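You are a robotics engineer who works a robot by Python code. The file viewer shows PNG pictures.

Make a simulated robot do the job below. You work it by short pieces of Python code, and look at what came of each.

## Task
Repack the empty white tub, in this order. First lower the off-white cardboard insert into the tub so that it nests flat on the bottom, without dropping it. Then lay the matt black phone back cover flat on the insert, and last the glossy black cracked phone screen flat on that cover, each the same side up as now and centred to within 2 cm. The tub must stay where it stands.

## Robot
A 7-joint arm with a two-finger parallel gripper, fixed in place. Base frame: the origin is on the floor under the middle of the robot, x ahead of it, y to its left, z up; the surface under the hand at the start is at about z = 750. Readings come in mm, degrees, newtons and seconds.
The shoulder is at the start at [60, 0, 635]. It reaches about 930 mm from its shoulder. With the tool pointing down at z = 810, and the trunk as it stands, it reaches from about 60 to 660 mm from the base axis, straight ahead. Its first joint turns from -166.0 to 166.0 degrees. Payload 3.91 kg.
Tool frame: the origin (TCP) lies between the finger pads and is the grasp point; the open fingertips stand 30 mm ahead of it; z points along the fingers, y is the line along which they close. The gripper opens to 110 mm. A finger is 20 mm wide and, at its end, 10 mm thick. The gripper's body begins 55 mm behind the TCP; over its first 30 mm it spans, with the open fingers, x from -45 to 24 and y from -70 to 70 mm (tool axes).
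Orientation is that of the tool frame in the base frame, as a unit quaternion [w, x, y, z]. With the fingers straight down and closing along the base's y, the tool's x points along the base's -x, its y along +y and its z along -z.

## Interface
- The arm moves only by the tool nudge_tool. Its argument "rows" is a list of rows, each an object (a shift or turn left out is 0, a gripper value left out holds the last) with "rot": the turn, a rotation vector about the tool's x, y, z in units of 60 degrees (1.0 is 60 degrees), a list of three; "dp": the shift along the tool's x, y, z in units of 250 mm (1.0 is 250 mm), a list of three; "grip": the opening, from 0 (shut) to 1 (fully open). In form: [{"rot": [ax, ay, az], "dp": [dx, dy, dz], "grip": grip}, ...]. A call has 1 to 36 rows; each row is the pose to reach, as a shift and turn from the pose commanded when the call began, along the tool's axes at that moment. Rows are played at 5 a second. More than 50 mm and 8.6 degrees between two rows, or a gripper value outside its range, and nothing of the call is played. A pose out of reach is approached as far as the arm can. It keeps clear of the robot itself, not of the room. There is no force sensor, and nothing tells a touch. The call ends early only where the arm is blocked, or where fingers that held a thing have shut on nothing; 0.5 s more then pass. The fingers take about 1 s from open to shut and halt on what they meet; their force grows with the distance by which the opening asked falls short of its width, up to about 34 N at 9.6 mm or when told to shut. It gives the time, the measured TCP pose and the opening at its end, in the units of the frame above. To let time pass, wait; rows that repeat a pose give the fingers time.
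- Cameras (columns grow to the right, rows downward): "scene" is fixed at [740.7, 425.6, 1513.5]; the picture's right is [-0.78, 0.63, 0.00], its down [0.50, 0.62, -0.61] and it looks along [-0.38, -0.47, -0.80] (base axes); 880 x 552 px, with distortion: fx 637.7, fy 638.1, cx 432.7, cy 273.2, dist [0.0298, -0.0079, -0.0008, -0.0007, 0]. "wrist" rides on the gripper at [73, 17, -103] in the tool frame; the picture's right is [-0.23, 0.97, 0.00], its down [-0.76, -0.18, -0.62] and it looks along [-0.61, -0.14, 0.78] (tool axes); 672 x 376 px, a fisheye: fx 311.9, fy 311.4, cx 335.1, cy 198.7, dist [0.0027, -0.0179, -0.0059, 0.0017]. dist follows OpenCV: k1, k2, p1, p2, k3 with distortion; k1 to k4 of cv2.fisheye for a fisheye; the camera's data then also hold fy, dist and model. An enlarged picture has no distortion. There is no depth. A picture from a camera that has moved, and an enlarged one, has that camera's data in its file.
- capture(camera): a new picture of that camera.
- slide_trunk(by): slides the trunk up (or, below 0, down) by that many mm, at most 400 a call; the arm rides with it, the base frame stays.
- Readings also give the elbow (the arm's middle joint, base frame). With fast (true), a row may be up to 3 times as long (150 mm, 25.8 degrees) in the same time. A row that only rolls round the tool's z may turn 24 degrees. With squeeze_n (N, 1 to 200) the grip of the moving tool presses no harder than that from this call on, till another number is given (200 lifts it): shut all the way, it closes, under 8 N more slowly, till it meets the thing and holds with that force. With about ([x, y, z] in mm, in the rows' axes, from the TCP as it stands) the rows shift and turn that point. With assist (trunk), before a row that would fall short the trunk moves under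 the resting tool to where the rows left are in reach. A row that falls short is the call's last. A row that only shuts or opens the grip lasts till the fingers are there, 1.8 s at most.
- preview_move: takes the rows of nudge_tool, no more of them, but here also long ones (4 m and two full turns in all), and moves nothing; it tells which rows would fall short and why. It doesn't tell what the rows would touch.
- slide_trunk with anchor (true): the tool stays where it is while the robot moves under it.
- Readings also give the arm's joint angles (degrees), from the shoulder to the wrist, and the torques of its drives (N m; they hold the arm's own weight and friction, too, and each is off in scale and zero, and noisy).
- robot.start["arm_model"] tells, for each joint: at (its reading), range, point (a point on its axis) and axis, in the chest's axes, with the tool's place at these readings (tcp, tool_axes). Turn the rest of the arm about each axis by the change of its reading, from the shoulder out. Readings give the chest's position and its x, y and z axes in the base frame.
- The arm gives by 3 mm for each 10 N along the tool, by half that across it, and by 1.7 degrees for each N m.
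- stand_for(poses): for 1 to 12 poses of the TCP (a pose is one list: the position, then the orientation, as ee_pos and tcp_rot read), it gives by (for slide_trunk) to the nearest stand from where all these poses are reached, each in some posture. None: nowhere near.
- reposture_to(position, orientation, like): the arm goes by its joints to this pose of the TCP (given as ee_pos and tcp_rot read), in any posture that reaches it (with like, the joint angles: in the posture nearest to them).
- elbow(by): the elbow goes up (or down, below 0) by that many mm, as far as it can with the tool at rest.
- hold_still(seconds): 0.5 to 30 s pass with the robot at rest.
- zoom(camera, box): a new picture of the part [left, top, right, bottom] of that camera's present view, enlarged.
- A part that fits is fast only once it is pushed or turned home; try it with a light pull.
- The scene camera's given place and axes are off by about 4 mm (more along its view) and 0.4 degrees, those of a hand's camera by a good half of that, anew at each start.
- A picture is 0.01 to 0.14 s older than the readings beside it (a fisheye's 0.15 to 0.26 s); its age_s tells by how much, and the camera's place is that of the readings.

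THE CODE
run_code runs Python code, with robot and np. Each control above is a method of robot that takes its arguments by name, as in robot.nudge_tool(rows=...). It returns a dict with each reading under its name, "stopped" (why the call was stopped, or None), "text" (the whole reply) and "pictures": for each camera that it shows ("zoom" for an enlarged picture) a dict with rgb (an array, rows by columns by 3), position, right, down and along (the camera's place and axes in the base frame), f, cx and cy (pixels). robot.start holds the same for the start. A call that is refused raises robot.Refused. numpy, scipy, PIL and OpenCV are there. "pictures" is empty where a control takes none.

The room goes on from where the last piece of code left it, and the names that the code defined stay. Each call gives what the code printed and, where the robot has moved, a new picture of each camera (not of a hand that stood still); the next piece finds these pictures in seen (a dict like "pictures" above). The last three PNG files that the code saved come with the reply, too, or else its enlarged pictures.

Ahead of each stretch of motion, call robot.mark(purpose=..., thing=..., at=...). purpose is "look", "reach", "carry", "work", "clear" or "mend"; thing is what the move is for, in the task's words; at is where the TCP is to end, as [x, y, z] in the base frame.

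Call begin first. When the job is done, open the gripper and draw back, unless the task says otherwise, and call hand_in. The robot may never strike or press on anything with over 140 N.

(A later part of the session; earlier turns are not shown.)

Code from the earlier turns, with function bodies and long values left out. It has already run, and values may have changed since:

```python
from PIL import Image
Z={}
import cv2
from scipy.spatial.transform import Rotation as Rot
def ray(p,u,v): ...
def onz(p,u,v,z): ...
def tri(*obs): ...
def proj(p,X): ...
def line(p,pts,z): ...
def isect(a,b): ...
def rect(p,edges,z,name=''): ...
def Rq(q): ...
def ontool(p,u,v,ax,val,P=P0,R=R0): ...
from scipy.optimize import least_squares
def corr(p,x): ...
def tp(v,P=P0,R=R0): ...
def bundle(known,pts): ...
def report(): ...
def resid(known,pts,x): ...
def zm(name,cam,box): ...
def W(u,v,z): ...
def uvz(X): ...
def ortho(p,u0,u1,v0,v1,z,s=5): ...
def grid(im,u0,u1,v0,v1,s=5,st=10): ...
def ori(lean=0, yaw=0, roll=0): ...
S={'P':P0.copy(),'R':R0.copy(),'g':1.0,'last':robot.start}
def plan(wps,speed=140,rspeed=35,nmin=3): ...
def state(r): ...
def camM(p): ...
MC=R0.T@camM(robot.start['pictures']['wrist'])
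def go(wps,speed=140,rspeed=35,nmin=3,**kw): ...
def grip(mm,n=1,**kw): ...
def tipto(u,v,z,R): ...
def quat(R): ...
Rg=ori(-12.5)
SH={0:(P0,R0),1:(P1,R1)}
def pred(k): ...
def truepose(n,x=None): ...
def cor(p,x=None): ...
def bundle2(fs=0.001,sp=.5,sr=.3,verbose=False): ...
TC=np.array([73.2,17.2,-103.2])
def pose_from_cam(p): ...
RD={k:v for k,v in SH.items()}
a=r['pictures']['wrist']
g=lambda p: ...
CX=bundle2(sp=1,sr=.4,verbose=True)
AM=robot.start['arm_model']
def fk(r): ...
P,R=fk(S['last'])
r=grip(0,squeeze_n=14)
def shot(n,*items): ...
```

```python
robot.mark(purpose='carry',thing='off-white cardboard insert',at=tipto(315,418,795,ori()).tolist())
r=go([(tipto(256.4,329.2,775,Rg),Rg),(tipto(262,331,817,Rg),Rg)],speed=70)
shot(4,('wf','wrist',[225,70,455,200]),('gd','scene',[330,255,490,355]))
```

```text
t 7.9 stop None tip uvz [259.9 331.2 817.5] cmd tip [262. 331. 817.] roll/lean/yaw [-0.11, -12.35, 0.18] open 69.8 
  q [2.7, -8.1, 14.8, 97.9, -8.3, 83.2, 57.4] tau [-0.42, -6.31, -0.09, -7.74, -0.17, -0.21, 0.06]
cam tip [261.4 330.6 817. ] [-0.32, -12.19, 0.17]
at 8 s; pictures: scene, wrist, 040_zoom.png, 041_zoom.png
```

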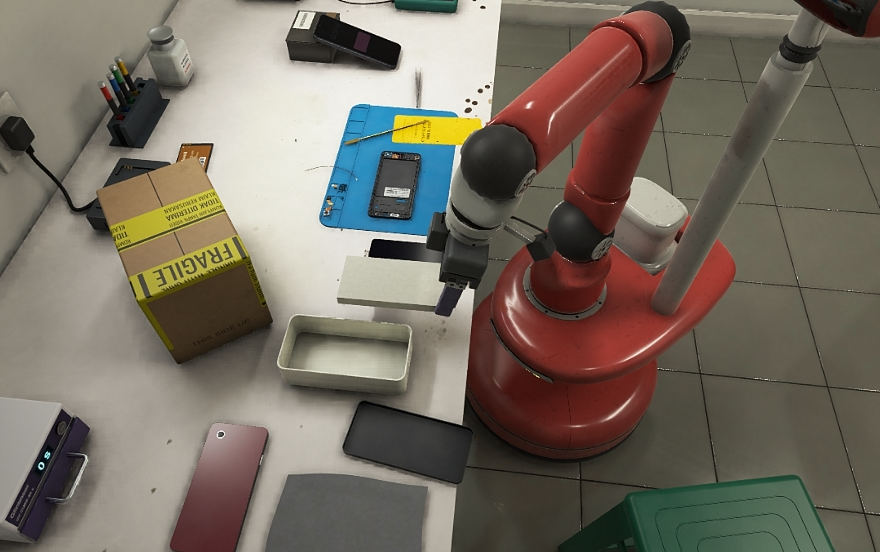

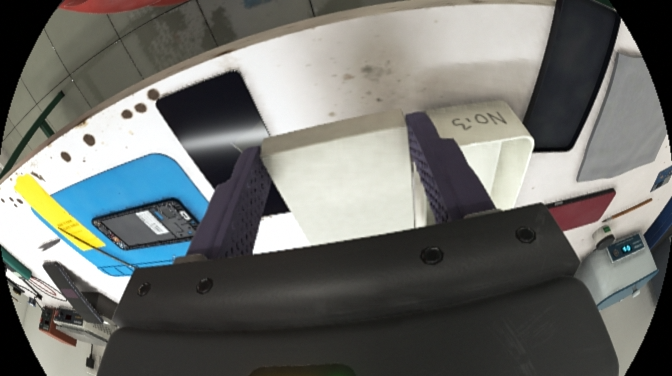

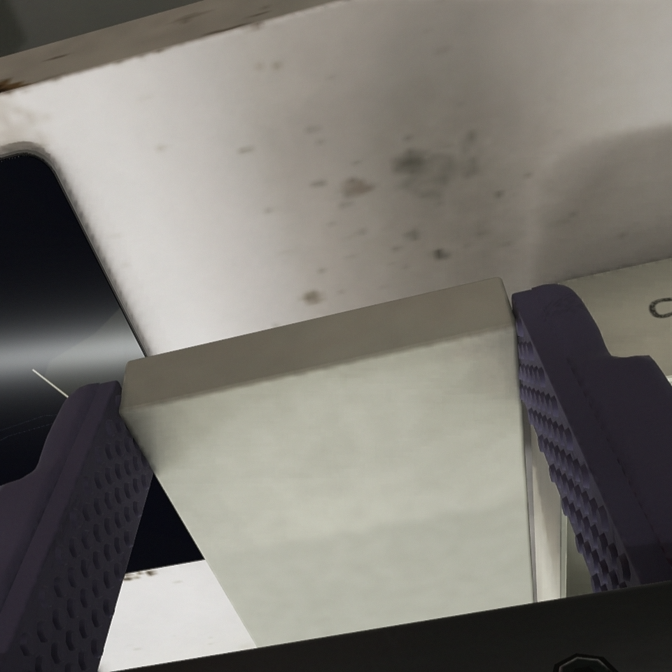

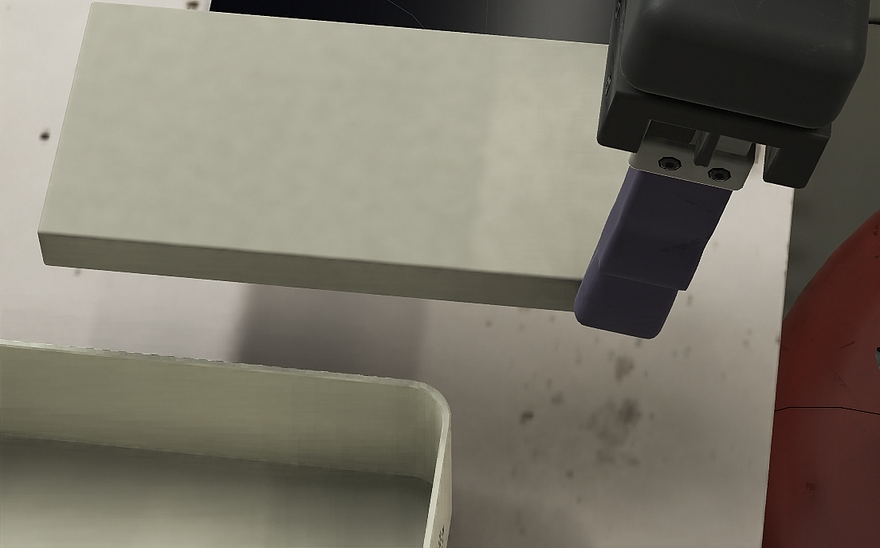

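```python
def intool(k,u,v,y): return ontool(cor({**Z[k],'shot':None}),u,v,1,y,*SH[Z[k]['shot']])
for l,u_,v_,y in [('top-',121,410,-35.3),('top+',518,327,35.3),('bot-',127,362,-35.3),('bot+',500,278,35.3),('edge-',257,646,-35.3),('edge+',533,601,35.3),('tip-',118,381,-35),('tip+',512,293,35)]: print(l,intool('wf',u_,v_,y))
def fitbox(x,L=146.6,Wd=70.6,T=13.8):
    R=Rot.from_rotvec(np.radians(x[3:6])).as_matrix()
    return lambda a,b,c: x[:3]+R@np.array([-a*L,b*Wd/2,c*T])
q=cor({**Z['wf'],'shot':None});qs=cor(Z['gd']);P,R=SH[4]
def dline(q,A,B,uv):
    a,b=proj(q,np.array([A,B]));d=(b-a)/np.linalg.norm(b-a);e=np.array(uv)-a;return d[0]*e[1]-d[1]*e[0]
def res(x):
    f=fitbox(x);F=lambda *a:tp(f(*a),P,R)
    r=[proj(q,F(*c))[0]-uv for c,uv in [((0,-1,0),(121,410)),((0,1,0),(518,327)),((0,-1,1),(127,362)),((0,1,1),(500,278))]]
    r.append([dline(q,F(0,-1,0),F(1,-1,0),(257,646)),dline(q,F(0,1,0),F(1,1,0),(533,601))])
    return np.concatenate(r)
s=least_squares(res,[10,0,25,0,-12.4,0]);print(s.x,s.fun)
f=fitbox(s.x)
for c,uv in [((1,-1,0),(92,2)),((1,1,0),(37,232)),((1,1,1),(44,264))]:
    X=tp(f(*c),P,R);print(uvz(X),uvz(onz(qs,*uv,X[2])))
C={k:cor(Z[k]) for k in Z};z0=CX['z']
for h in (43,44,45):
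    z=z0+h
    print(h,'scene far outer v',uvz(onz(C['tub'],780,111,z)),'wrist',uvz(onz(C['w2'],378,322,z)),uvz(onz(C['w2'],156,552,z)))
    c=rect(C['tub'],[[(180,59),(780,117)],[(818,160),(780,395)],[(735,428),(90,360)],[(57,325),(127,90)]],z,'tub inner');print(uvz(np.c_[c,np.zeros(4)]).tolist())
shot(4,('wg','wrist',[420,80,560,210]),('wh','wrist',[500,0,640,165]))
```

```text
top- [  5.9 -35.3  25.7]
top+ [ 4.9 35.3 27.2]
bot- [  9.1 -35.3  38. ]
bot+ [ 6.9 35.3 43.6]
edge- [-78.1 -35.3  44.5]
edge+ [-76.3  35.3  42.6]
tip- [  9.9 -35.   29.2]
tip+ [10.6 35.  28.4]
[ 5.7 -0.4 25.9 -0.3 12.3 -0.3] [-0.8  1.2 -1.1 -0.7  1.1 -0.6  1.4  0.  -0.1 -0.5]
[401.9 296.  819.6] [399.4 293.8 819.6]
[401.4 366.6 819.5] [398.9 363.2 819.5]
[401.3 366.6 805.7] [398.9 362.9 805.7]
43 scene far outer v [309.8 377.  792.7] wrist [307.7 378.6 792.7] [415.1 378.9 792.7]
tub inner 792.6737443327542 c [563.2  27.7] sides [158.   78.3 158.1  77.7] ang [135.2  44.8 135.   44.7]
[[299.5148079530871, 378.57124123785104, 0.0], [299.8137983752232, 456.887453761191, 0.0], [457.93147886793247, 456.7913045113951, 0.0], [457.5432884100021, 379.04618312743486, 0.0]]
44 scene far outer v [309.7 377.6 793.7] wrist [307.3 377.9 793.7] [414.3 378.2 793.7]
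tub inner 793.6737443327542 c [563.5  28.2] sides [157.8  78.2 157.9  77.6] ang [135.2  44.8 135.   44.7]
[[299.4093555528763, 379.18791898093593, 0.0], [299.70792345051495, 457.3934573291404, 0.0], [457.60215667350764, 457.29744395464496, 0.0], [457.21451479494993, 379.6621896965678, 0.0]]
45 scene far outer v [309.6 378.3 794.7] wrist [306.9 377.3 794.7] [413.6 377.5 794.7]
tub inner 794.6737443327542 c [563.7  28.8] sides [157.6  78.1 157.7  77.5] ang [135.2  44.8 135.   44.7]
[[299.3039031526656, 379.80459672402066, 0.0], [299.6020485258068, 457.8994608970897, 0.0], [457.27283447908286, 457.8035833978947, 0.0], [456.88574117989776, 380.2781962657004, 0.0]]
cam tip [261.4 330.6 817. ] [-0.32, -12.19, 0.17]
at 8 s; pictures: 043_zoom.png, 044_zoom.png
```

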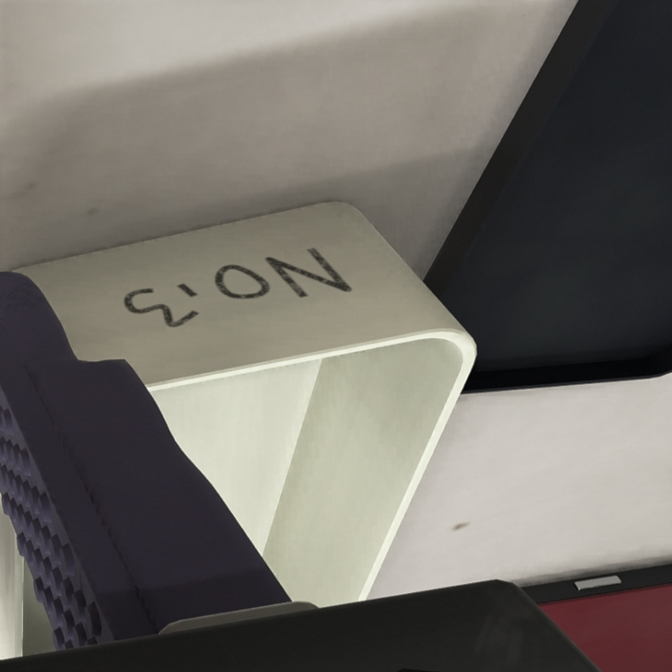

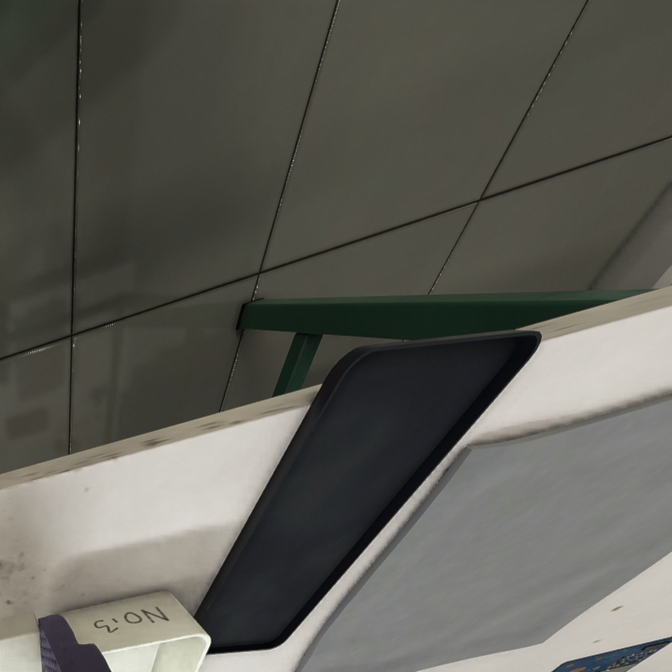

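```python
r=go([(tipto(298,392,818,Rg),Rg),(tipto(314.5,419.3,808,Rg),Rg)],speed=90)
shot(5,('wi','wrist',[215,70,465,200]),('ge','scene',[260,295,430,402]))
```

```text
t 10.0 stop None tip uvz [312.8 419.3 807.8] cmd tip [314.5 419.3 808. ] roll/lean/yaw [0.24, -12.57, 0.07] open 69.8 
  q [0.1, 8.1, 17.0, 82.3, -13.3, 83.7, 62.2] tau [-0.23, -12.58, 0.45, -7.6, -0.11, -0.21, -0.01]
cam tip [313.1 419.6 807.6] [0.2, -12.41, 0.18]
at 10 s; pictures: scene, wrist, 046_zoom.png, 047_zoom.png
```

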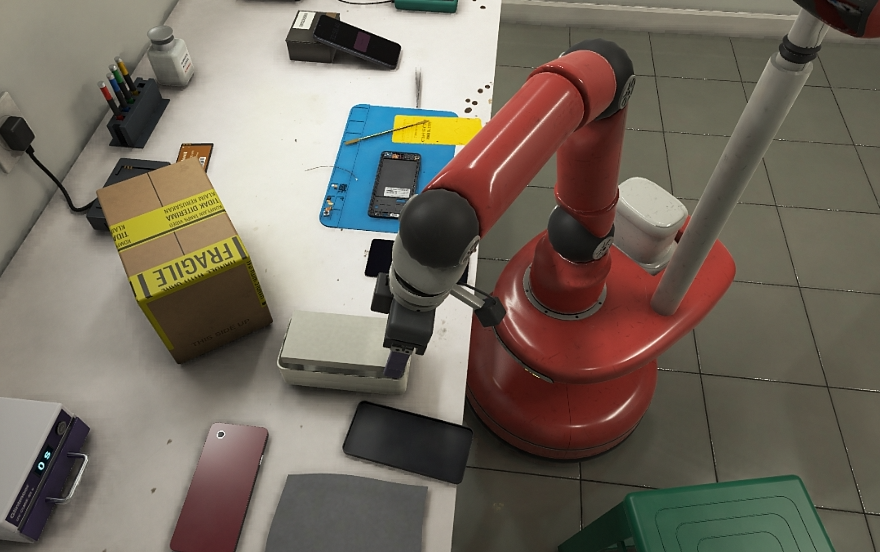

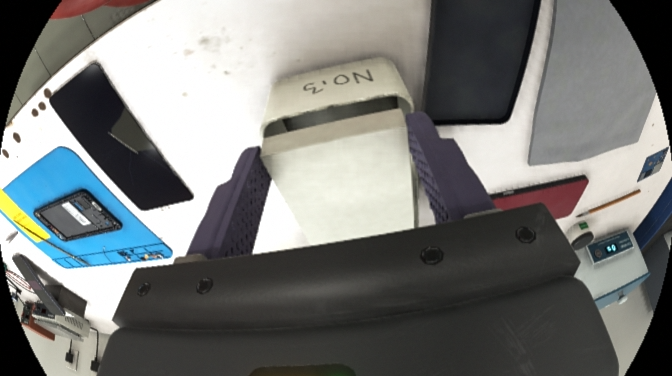

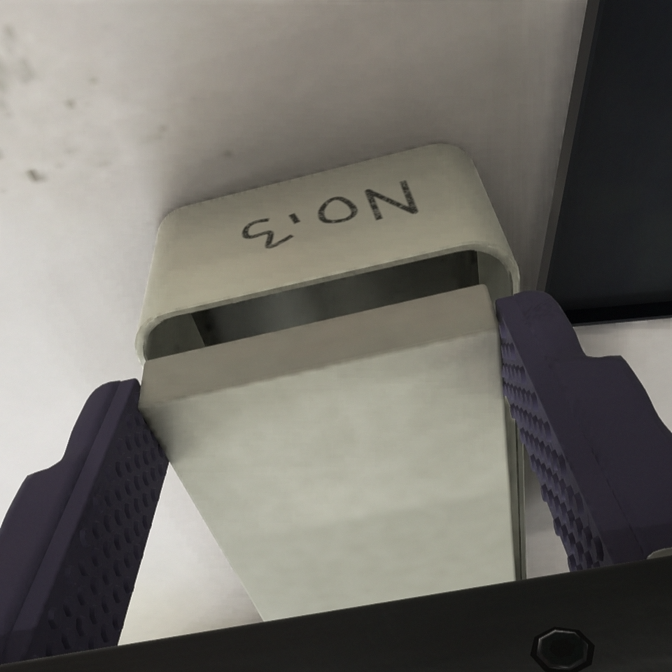

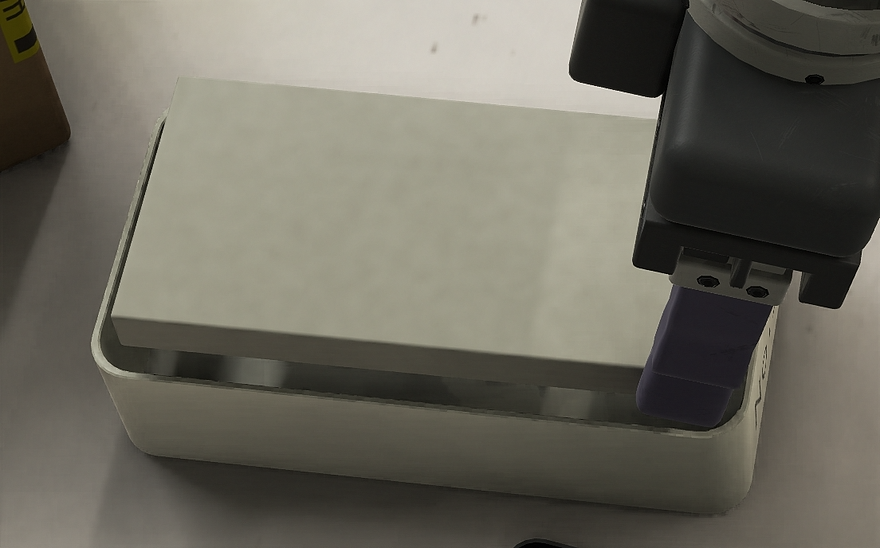

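```python
q=cor(Z['wi']);qs=cor(Z['ge']);P,R=SH[5]
for c in [(0,-1,0),(0,1,0),(0,-1,1),(0,1,1)]: print(c,uvz(tp(f(*c),P,R)),proj(q,tp(f(*c),P,R))[0])
for c,uv in [((1,-1,0),(178,77)),((1,1,0),(111,316)),((1,1,1),(120,344))]:
    X=tp(f(*c),P,R);print(c,uvz(X),uvz(onz(qs,*uv,X[2])),uvz(onz(qs,*uv,X[2]+2)))
print('edge',uvz(onz(qs,640,366,810.5)))
print('tub foot',uvz(onz(q,185,205,z0)),uvz(onz(q,430,143,z0)))
grid(ortho(q,285,375,370,465,z0+44,8),285,375,370,465,8,5).save('a.png')
grid(ortho(C['tub'],285,375,370,465,z0+44,8),285,375,370,465,8,5).save('b.png')
```

```text
(0, -1, 0) [307.  383.9 810.1] [138.9 406.3]
(0, 1, 0) [306.4 454.5 810.6] [500.2 329. ]
(0, -1, 1) [307.1 384.  796.3] [146.1 361. ]
(0, 1, 1) [306.5 454.6 796.8] [486.1 285.1]
(1, -1, 0) [453.6 385.2 810.4] [451.7 383.  810.4] [451.1 384.3 812.4]
(1, 1, 0) [453.  455.8 810.9] [450.9 452.1 810.9] [450.3 453.2 812.9]
(1, 1, 1) [453.  455.9 797.1] [451.3 452.1 797.1] [450.7 453.2 799.1]
edge [323.1 450.6 810.5]
tub foot [299.9 392.3 749.7] [299.6 451.3 749.7]
at 10 s; pictures: a.png, b.png
```

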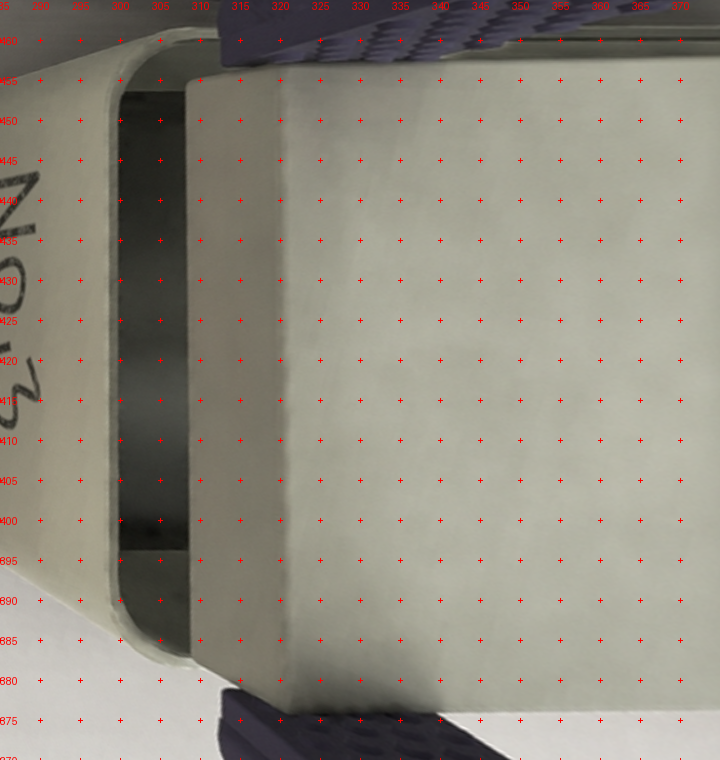

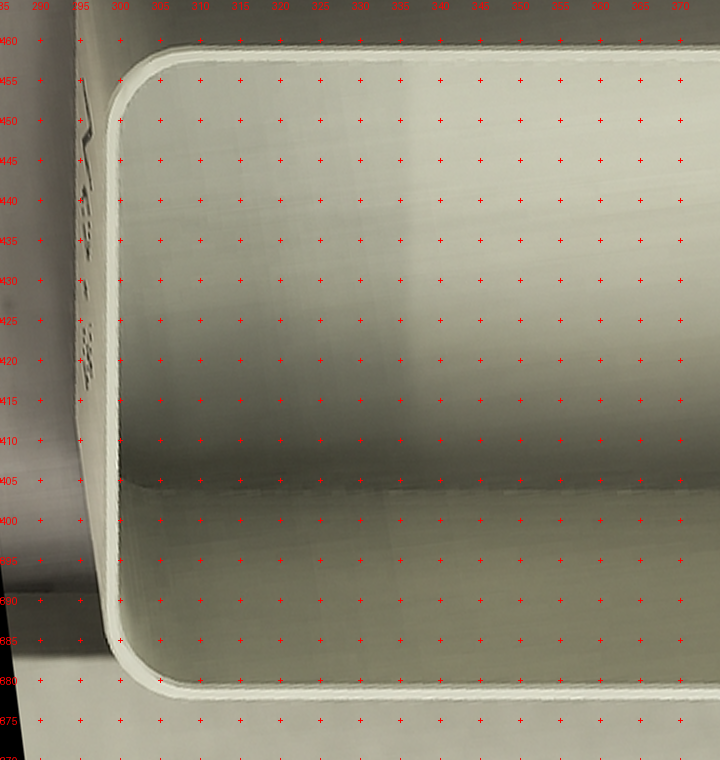

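```python
Ra=ori(-11.5,-0.6);Rb=ori(0.3,-0.6)
r=go([(tipto(315.2,421.3,807.5,Ra),Ra),(tipto(315.8,421.4,796.3,Rb),Rb)],speed=15,rspeed=9)
shot(6,('wj','wrist',[215,70,465,200]),('gf','scene',[260,295,430,402]),('gg','scene',[365,355,425,400]))
```

```text
t 12.8 stop None tip uvz [316.  421.2 796.9] cmd tip [315.8 421.4 796.3] roll/lean/yaw [0.27, 0.24, -0.54] open 69.8 
  q [3.8, 13.1, 16.2, 76.7, -3.2, 90.5, 57.4] tau [-0.69, -13.76, 0.8, -7.84, 0.02, -0.01, 0.04]
cam tip [316.5 421.6 796.8] [0.07, 0.54, -0.51]
at 13 s; pictures: scene, wrist, 050_zoom.png, 051_zoom.png, 052_zoom.png
```

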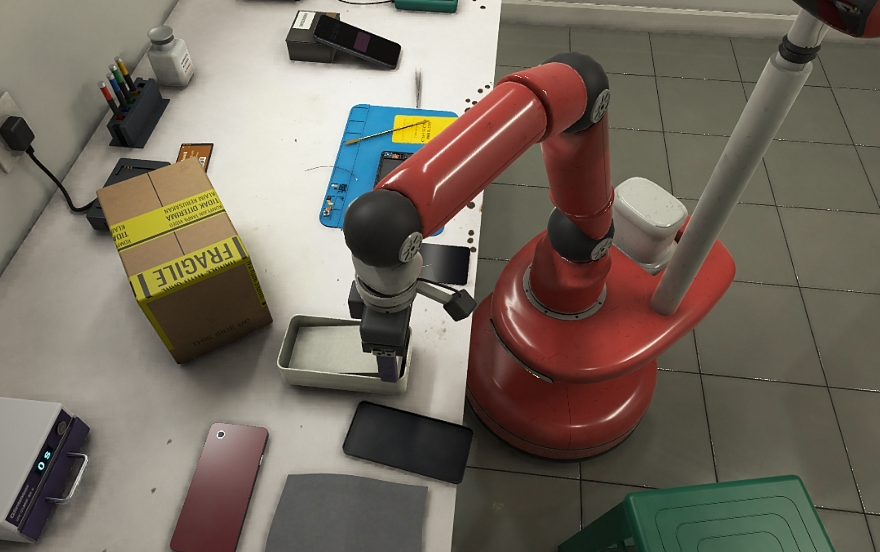

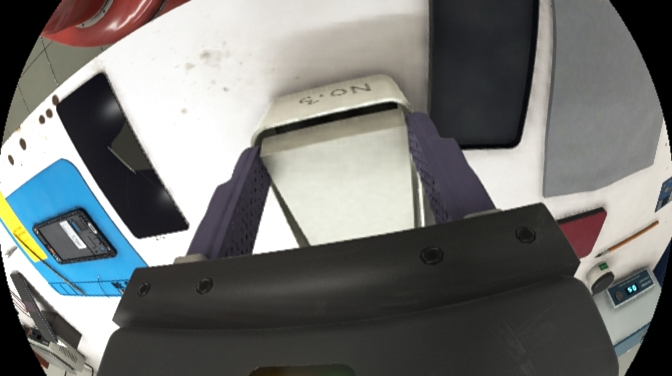

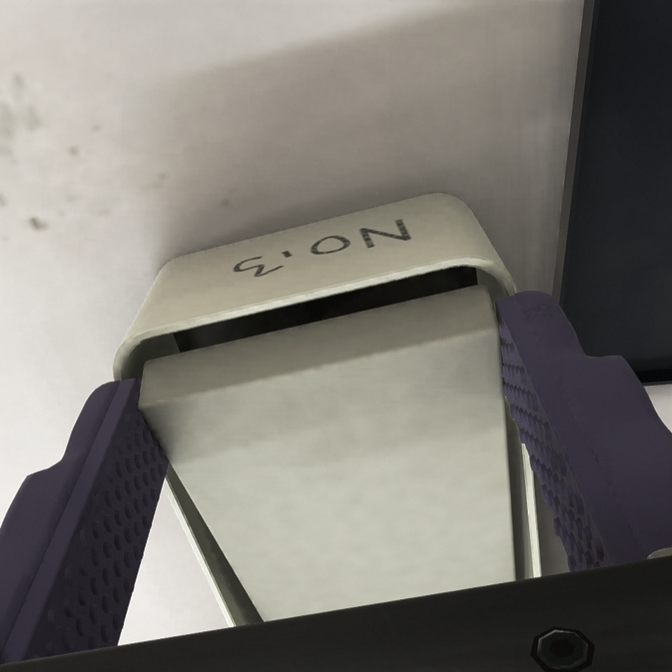

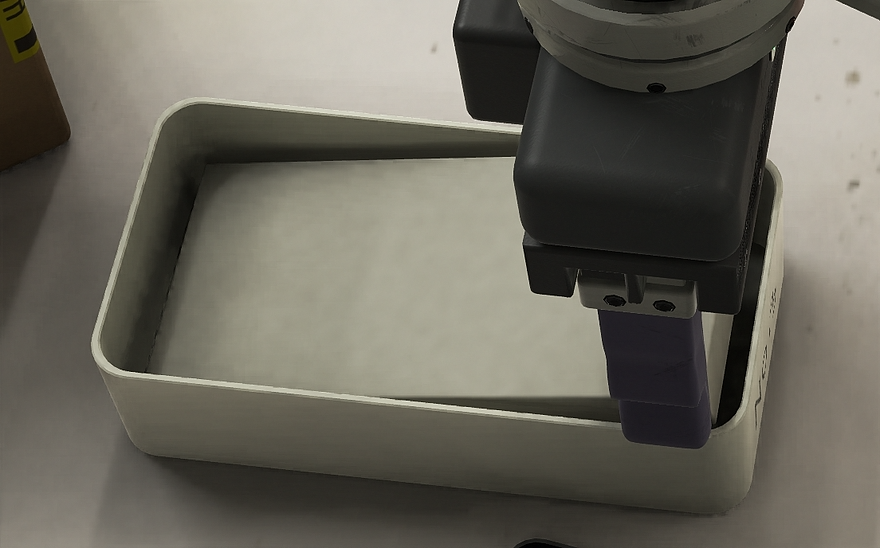

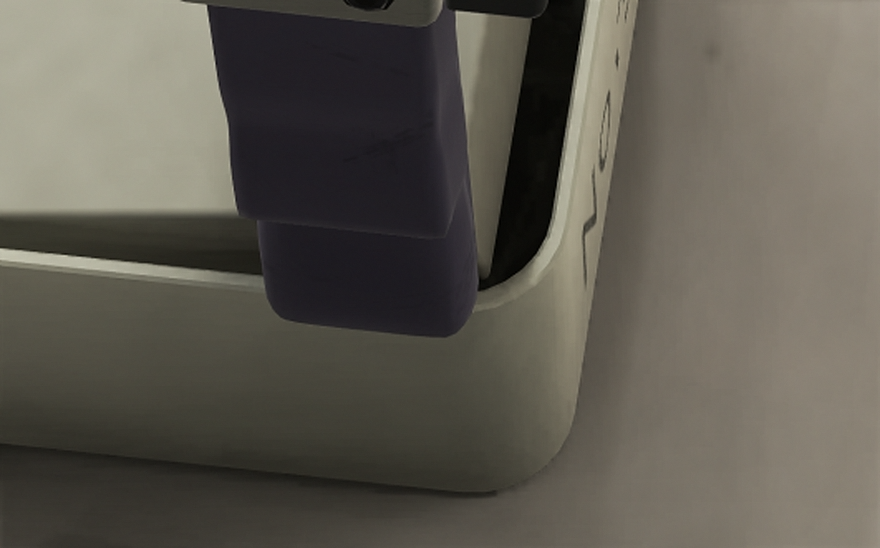

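```python
q=cor(Z['wj']);qs=cor(Z['gf']);qg=cor(Z['gg']);P,R=SH[6]
for c in [(0,-1,0),(0,1,0),(0,-1,1),(0,1,1),(1,-1,0),(1,-1,1)]: print(c,uvz(tp(f(*c),P,R)))
for z in (767,769,771): print('far top corner',uvz(onz(qs,206,163,z)))
for z in (785,787,789): print('near bottom corner',uvz(onz(qg,490,279,z)),uvz(onz(qg,529,25,z)))
for z in (795,797,799): print('finger back bottom',uvz(onz(qg,365,329,z)))
print('tub foot',uvz(onz(q,180,256,z0)),uvz(onz(q,425,193,z0)))
for z in (792.7,793.7,794.7):
    print(z,'rim outer sides',uvz(onz(q,233,626,z)),uvz(onz(q,540,576,z)),'inner end',uvz(onz(q,176,333,z)),uvz(onz(q,460,264,z)))
grid(ortho(q,285,375,370,465,z0+44,8),285,375,370,465,8,5).save('a.png')
```

```text
(0, -1, 0) [310.6 385.9 800.7]
(0, 1, 0) [311.  456.5 801.1]
(0, -1, 1) [307.6 386.  787.2]
(0, 1, 1) [307.9 456.6 787.7]
(1, -1, 0) [453.6 385.4 768.2]
(1, -1, 1) [450.5 385.5 754.7]
far top corner [452.2 381.4 767. ]
far top corner [451.5 382.6 769. ]
far top corner [450.9 383.8 771. ]
near bottom corner [305.8 450.9 785. ] [306.  421.2 785. ]
near bottom corner [305.5 451.9 787. ] [305.8 422.3 787. ]
near bottom corner [305.3 452.9 789. ] [305.5 423.4 789. ]
finger back bottom [316.3 462.9 795. ]
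finger back bottom [316.  463.9 797. ]
finger back bottom [315.8 464.9 799. ]
tub foot [299.6 390.6 749.7] [299.3 450.2 749.7]
792.7 rim outer sides [383.1 381.1 792.7] [384.1 461.3 792.7] inner end [301.  396.  792.7] [300.6 451.7 792.7]
793.7 rim outer sides [382.1 381.5 793.7] [383.1 461.1 793.7] inner end [300.6 396.3 793.7] [300.2 451.6 793.7]
794.7 rim outer sides [381.1 382.  794.7] [382.  460.9 794.7] inner end [300.2 396.6 794.7] [299.8 451.5 794.7]
at 13 s; pictures: a.png
```

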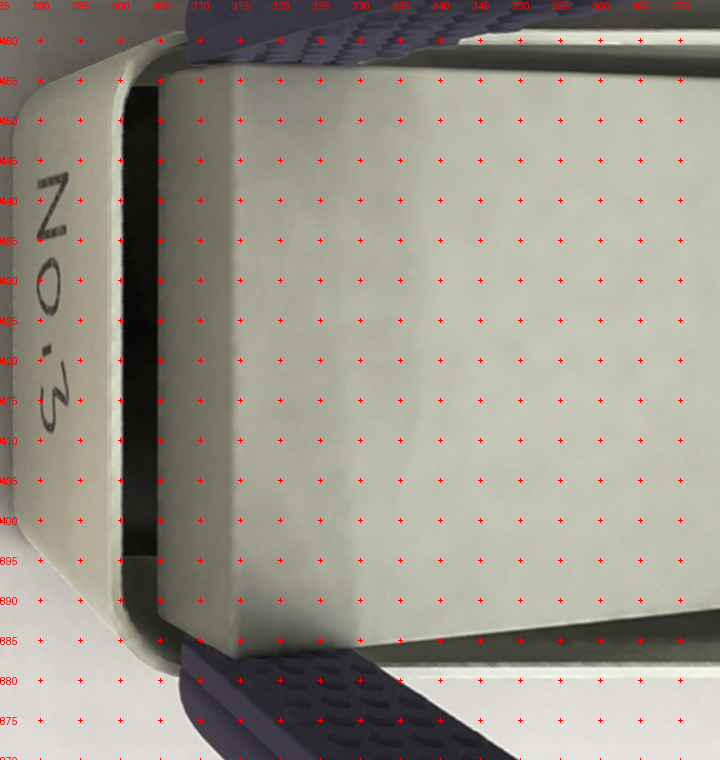

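```python
Rb=ori(0.5,-0.5)
r=go([(tipto(311.5,421.4,791.9,Rb),Rb)],speed=8)
shot(7,('wk','wrist',[215,70,465,200]),('gh','scene',[260,295,430,402]),('gi','scene',[365,355,425,400]))
```

```text
t 14.3 stop None tip uvz [311.3 421.3 794.7] cmd tip [311.5 421.4 791.9] roll/lean/yaw [0.06, 0.15, -0.39] open 69.8 
  q [3.5, 12.8, 16.3, 77.6, -3.3, 90.0, 57.8] tau [0.03, -12.86, 0.54, -6.58, 0.19, 0.06, -0.01]
cam tip [312.9 422.6 793.6] [0.04, 0.42, -0.4]
at 14 s; pictures: scene, wrist, 055_zoom.png, 056_zoom.png, 057_zoom.png
```

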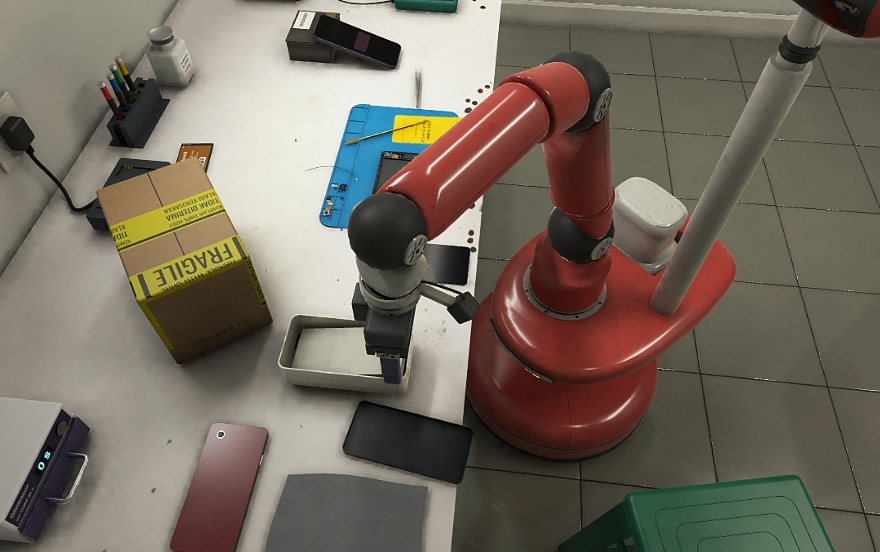

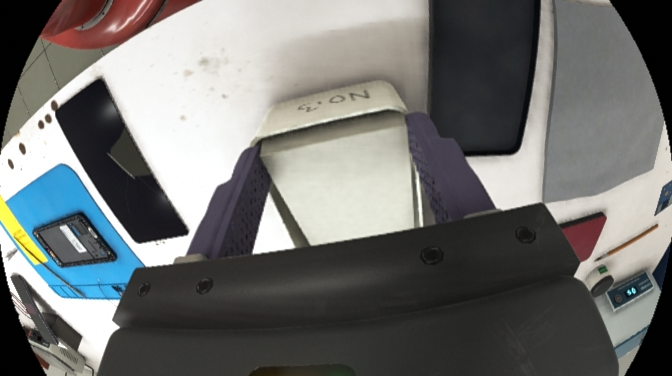

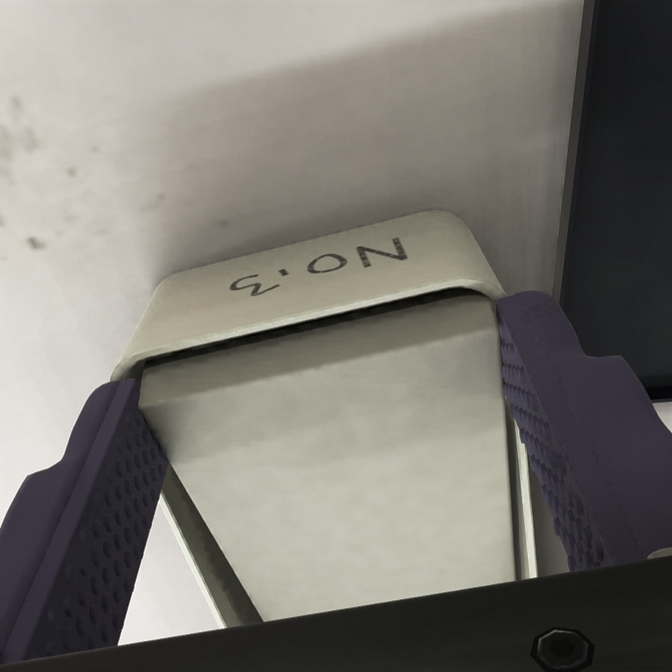

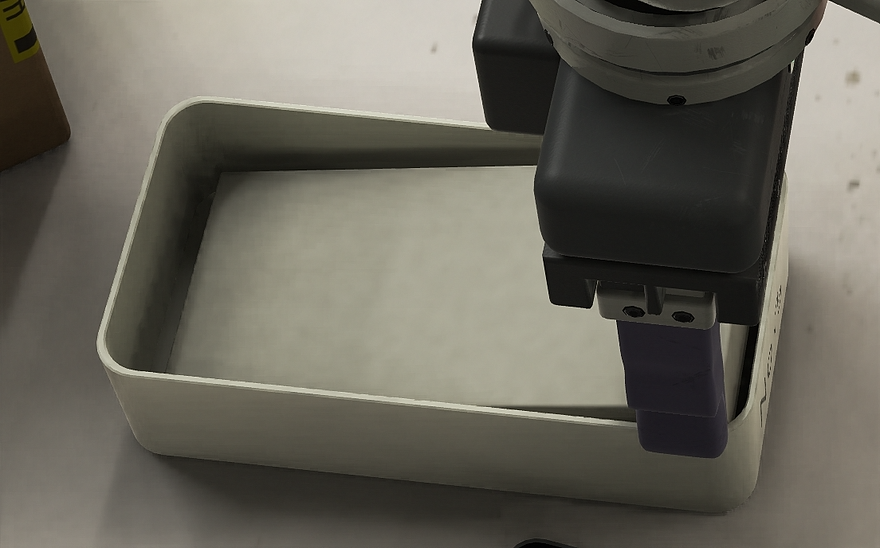

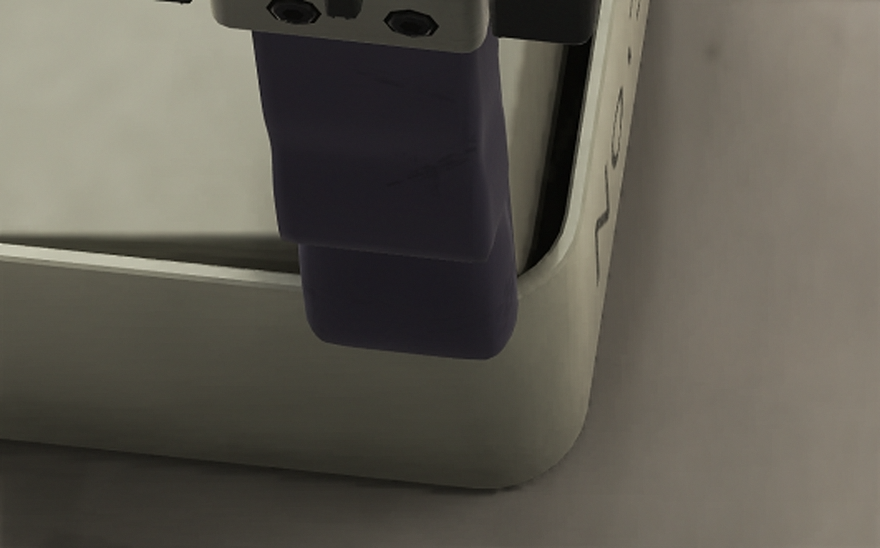

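```python
Rb=ori(1.2,-0.5)
r=go([(tipto(311.3,421.4,792.4,Rb),Rb)],speed=8)
robot.mark(purpose='clear',thing='off-white cardboard insert',at=S['P'].tolist())
r=robot.nudge_tool(rows=[{'grip':g/110} for g in (67,70.5,74,77,77)]);S['g']=77/110;state(r)
shot(8,('wl','wrist',[215,70,465,200]),('gj','scene',[260,295,430,402]))
```

```text
t 15.1 stop None tip uvz [310.7 421.3 794.9] cmd tip [311.3 421.4 792.4] roll/lean/yaw [0.07, 1.02, -0.43] open 69.8 
  q [3.7, 13.2, 16.3, 77.1, -2.7, 90.7, 57.6] tau [-0.46, -12.08, 1.14, -6.7, 0.26, 0.21, -0.03]
t 17.0 stop None tip uvz [310.6 421.6 794.9] cmd tip [311.3 421.4 792.4] roll/lean/yaw [0.18, 1.07, -0.43] open 77.4 
  q [3.7, 13.2, 16.3, 77.1, -2.6, 90.6, 57.6] tau [-0.74, -12.0, 0.69, -6.96, -0.01, 0.04, 0.05]
cam tip [312.  421.4 793.7] [0.04, 1.26, -0.52]
at 17 s; pictures: scene, wrist, 061_zoom.png, 062_zoom.png
```

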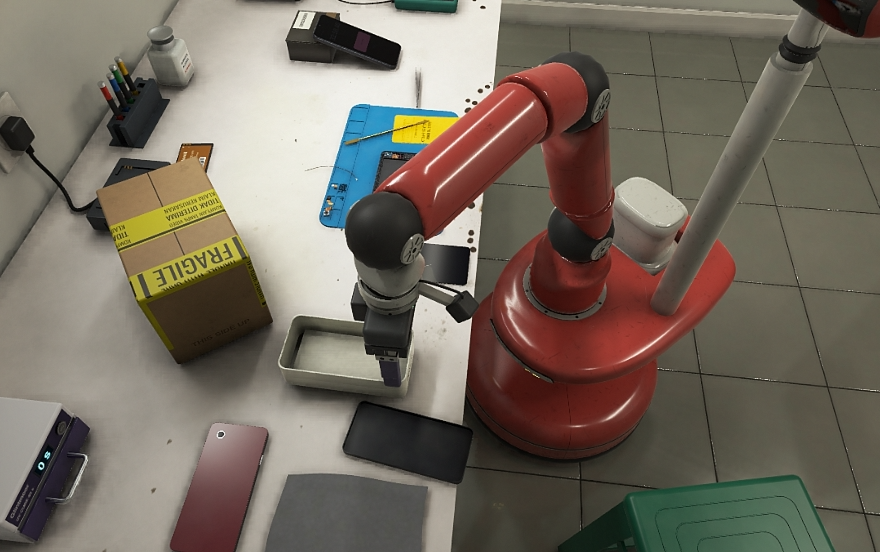

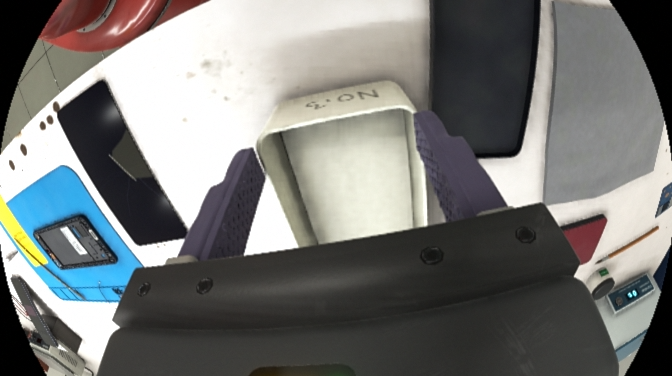

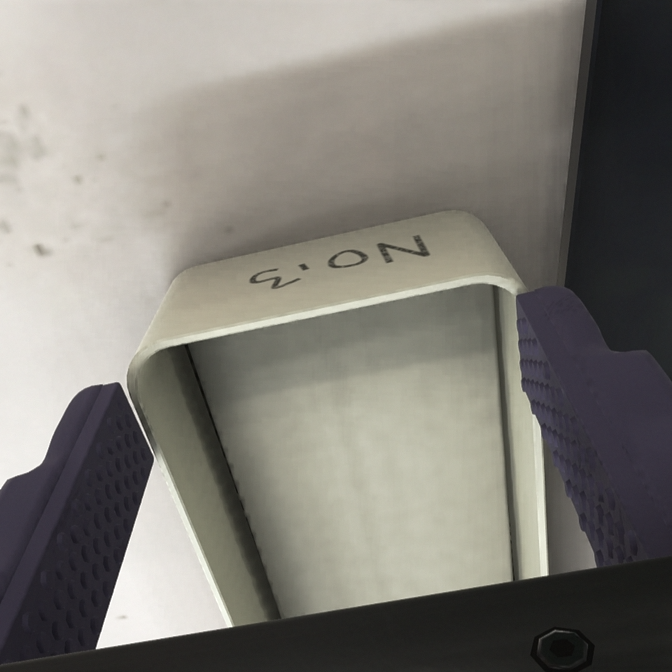

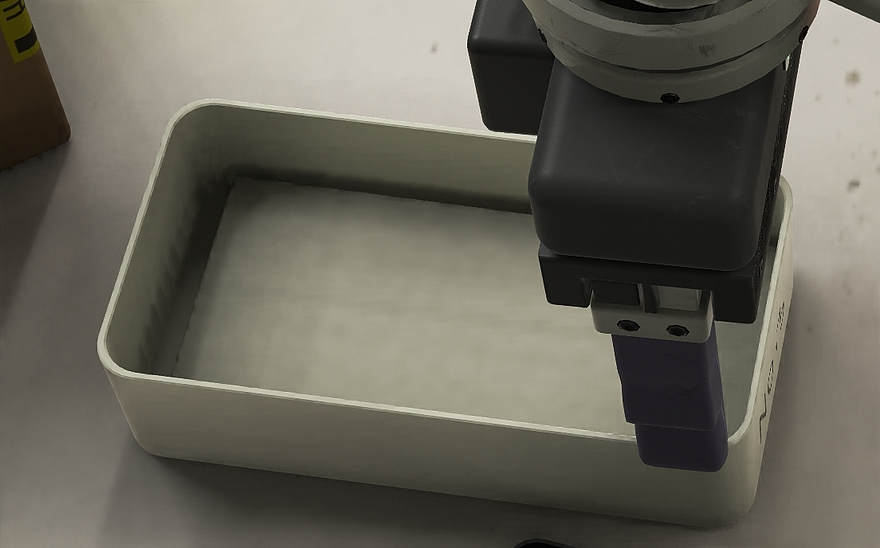

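```python
shot(8,('wm','wrist',[415,0,560,175]),('cv','scene',[335,395,480,490]))
q=cor(Z['wm']);C={k:cor(Z[k]) for k in Z}
c=rect(C['s2'],[[(240,94),(705,215)],[(732,245),(681,450)],[(645,468),(155,334)],[(131,300),(203,112)]],z0+7,'cover');print(uvz(np.c_[c,np.zeros(4)]))
def bright(im,g=0.5): return (255*(im/255.)**g).astype(np.uint8)
grid(bright(ortho(q,200,376,465,575,z0+7,5)),200,376,465,575,5).save('a.png')
grid(bright(ortho(C['cv'],200,376,465,575,z0+7,5)),200,376,465,575,5).save('b.png')
Image.fromarray(bright(Z['cv']['rgb'])).save('c.png')
print('insert far corner',uvz(onz(C['gj'],236,177,765.3)),uvz(onz(C['gj'],530,214,765.3)),uvz(onz(C['gj'],174,375,765.3)))
```

```text
cam tip [312.  421.4 793.7] [0.04, 1.26, -0.52]
cover 756.6737443327542 c [567.8 164.3] sides [148.7  70.4 149.2  70.6] ang [126.1  36.1 126.2  35.6]
[[206.4 494.4   0. ]
 [217.2 563.9   0. ]
 [364.7 541.    0. ]
 [353.2 471.3   0. ]]
insert far corner [443.8 383.7 765.3] [365.1 386.  765.3] [445.8 442.8 765.3]
at 17 s; pictures: a.png, b.png, c.png
```

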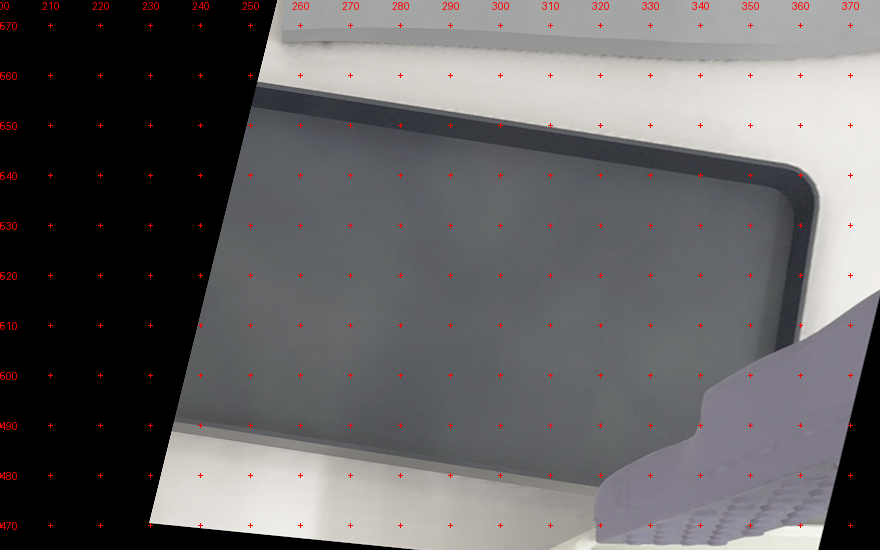

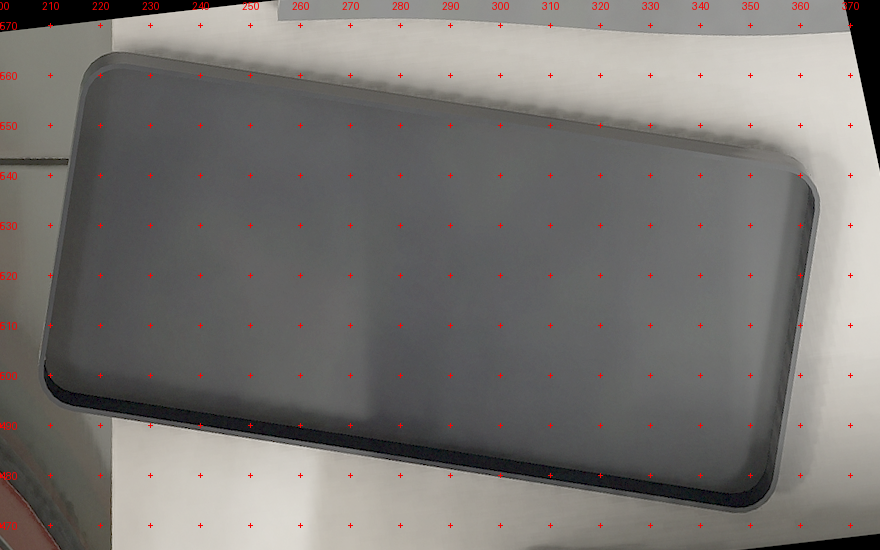

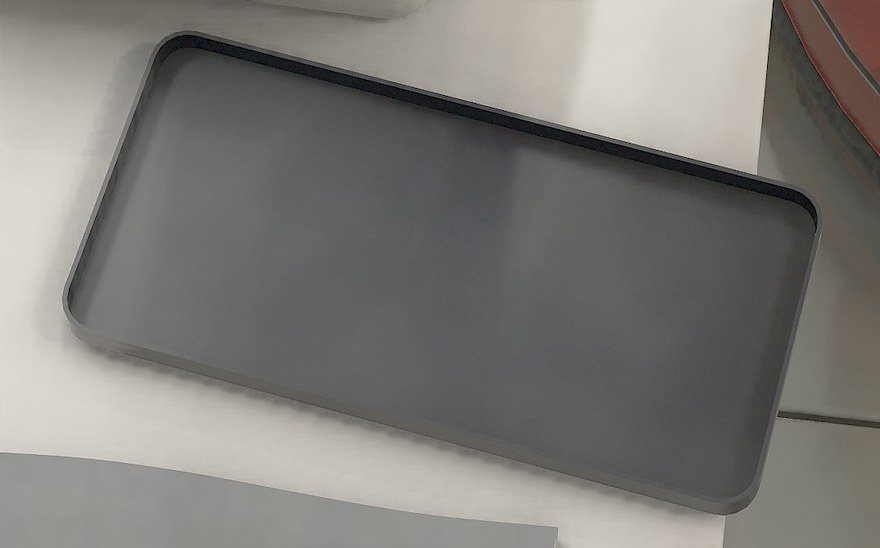

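```python
Rc=ori(0,-8.9);Pc=tipto(286,519,750.6,Rc)
robot.mark(purpose='reach',thing='matt black phone back cover',at=Pc.tolist())
wp=[(tipto(311,424,810,Rb),Rb,77),(tipto(298,478,818,ori(0.4,-5)),ori(0.4,-5),50),(tipto(286.5,517,785,Rc),Rc,38),(Pc,Rc,38)]
r=go(wp,speed=80)
shot(9,('wn','wrist',[215,10,465,240]),('gk','scene',[335,395,480,490]))
```

```text
t 20.5 stop None tip uvz [286.  519.1 752.2] cmd tip [286.  519.  750.6] roll/lean/yaw [0.0, 0.0, -8.85] open 38.4 
  q [-7.6, 24.5, 16.0, 67.9, -6.6, 88.3, 76.4] tau [-0.44, -17.67, 1.23, -7.61, 0.12, -0.05, 0.04]
cam tip [285.4 519.4 752.2] [-0.14, 0.22, -8.97]
at 21 s; pictures: scene, wrist, 067_zoom.png, 068_zoom.png
```

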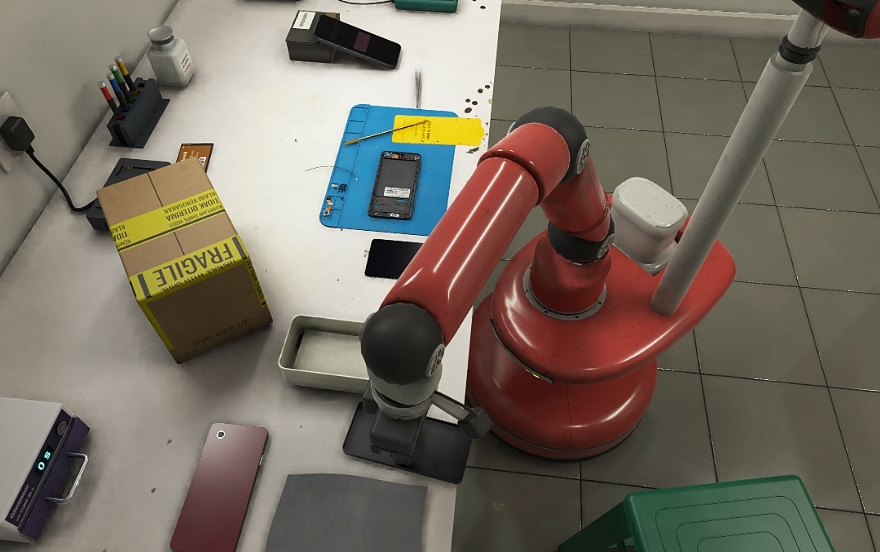

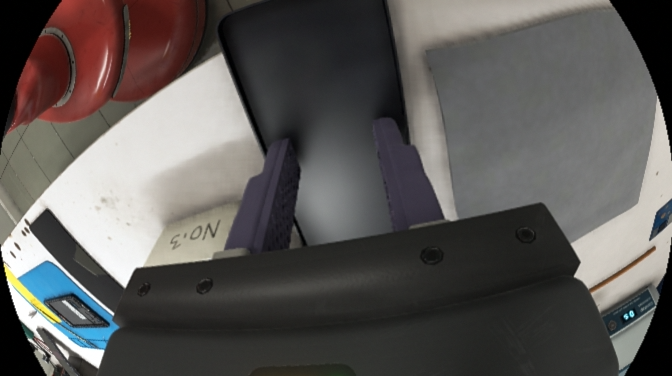

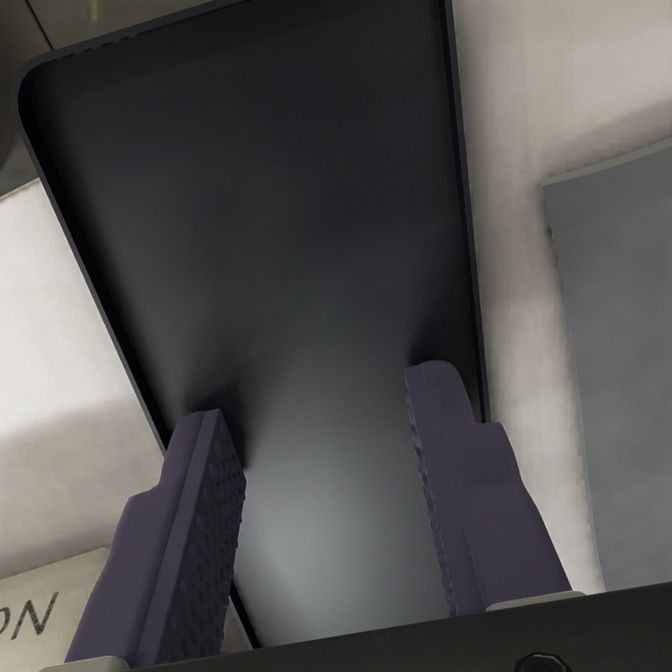

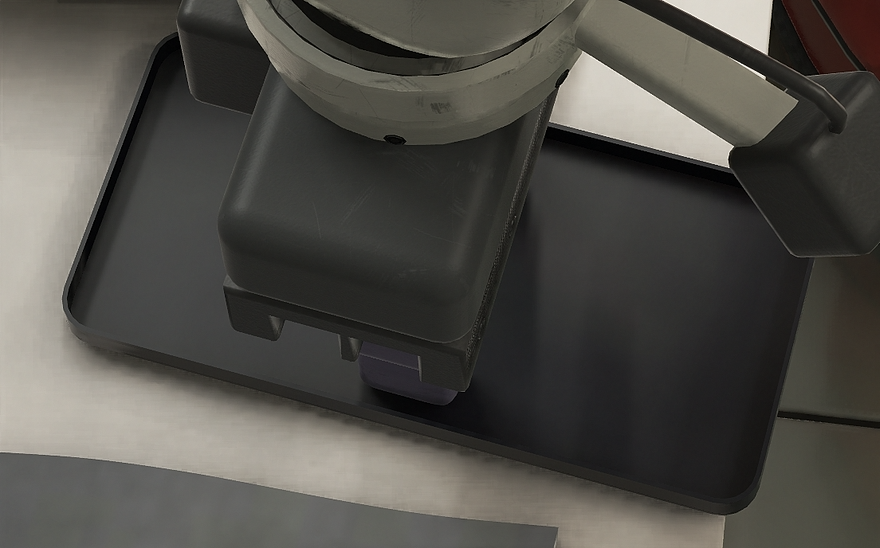

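```python
def toolz(k,u,v,z): return ontool(cor({**Z[k],'shot':None}),u,v,2,z,*SH[Z[k]['shot']])
for z in (23,25,27): print(z,[toolz('wn',*uv,z)[:2] for uv in [(40,178),(166,455),(252,648),(469,178),(491,421),(130,28)]])
r=robot.nudge_tool(rows=[{'grip':g/110,'dp':[0,0,0.5/250]} for g in (43,47,51,55,55)],squeeze_n=14);S['g']=55/110;S['P']=S['P']+0.5*S['R'][:,2];state(r)
shot(10,('wo','wrist',[215,10,465,240]),('gl','scene',[335,395,480,490]))
```

```text
23 [array([ 59.3, -33.2]), array([  5.3, -32.5]), array([-55.9, -32.1]), array([43.2, 34.8]), array([-2.4, 34.9]), array([ 74.1, -11.1])]
25 [array([ 59.1, -34. ]), array([  4.2, -33.2]), array([-58. , -32.9]), array([42.8, 35.1]), array([-3.6, 35.2]), array([ 74.1, -11.6])]
27 [array([ 58.9, -34.8]), array([  3.2, -34. ]), array([-60. , -33.7]), array([42.3, 35.4]), array([-4.7, 35.5]), array([ 74.2, -12. ])]
t 26.7 stop None tip uvz [285.7 518.9 751.8] cmd tip [286.  519.  750.1] roll/lean/yaw [0.11, 0.04, -9.1] open 49.3 
  q [-7.6, 24.4, 16.0, 68.2, -6.5, 88.0, 76.4] tau [-0.64, -15.85, 1.22, -6.83, 0.14, 0.04, 0.0]
cam tip [285.5 519.3 751.1] [0.06, 0.19, -8.92]
at 27 s; pictures: scene, wrist, 071_zoom.png, 072_zoom.png
```

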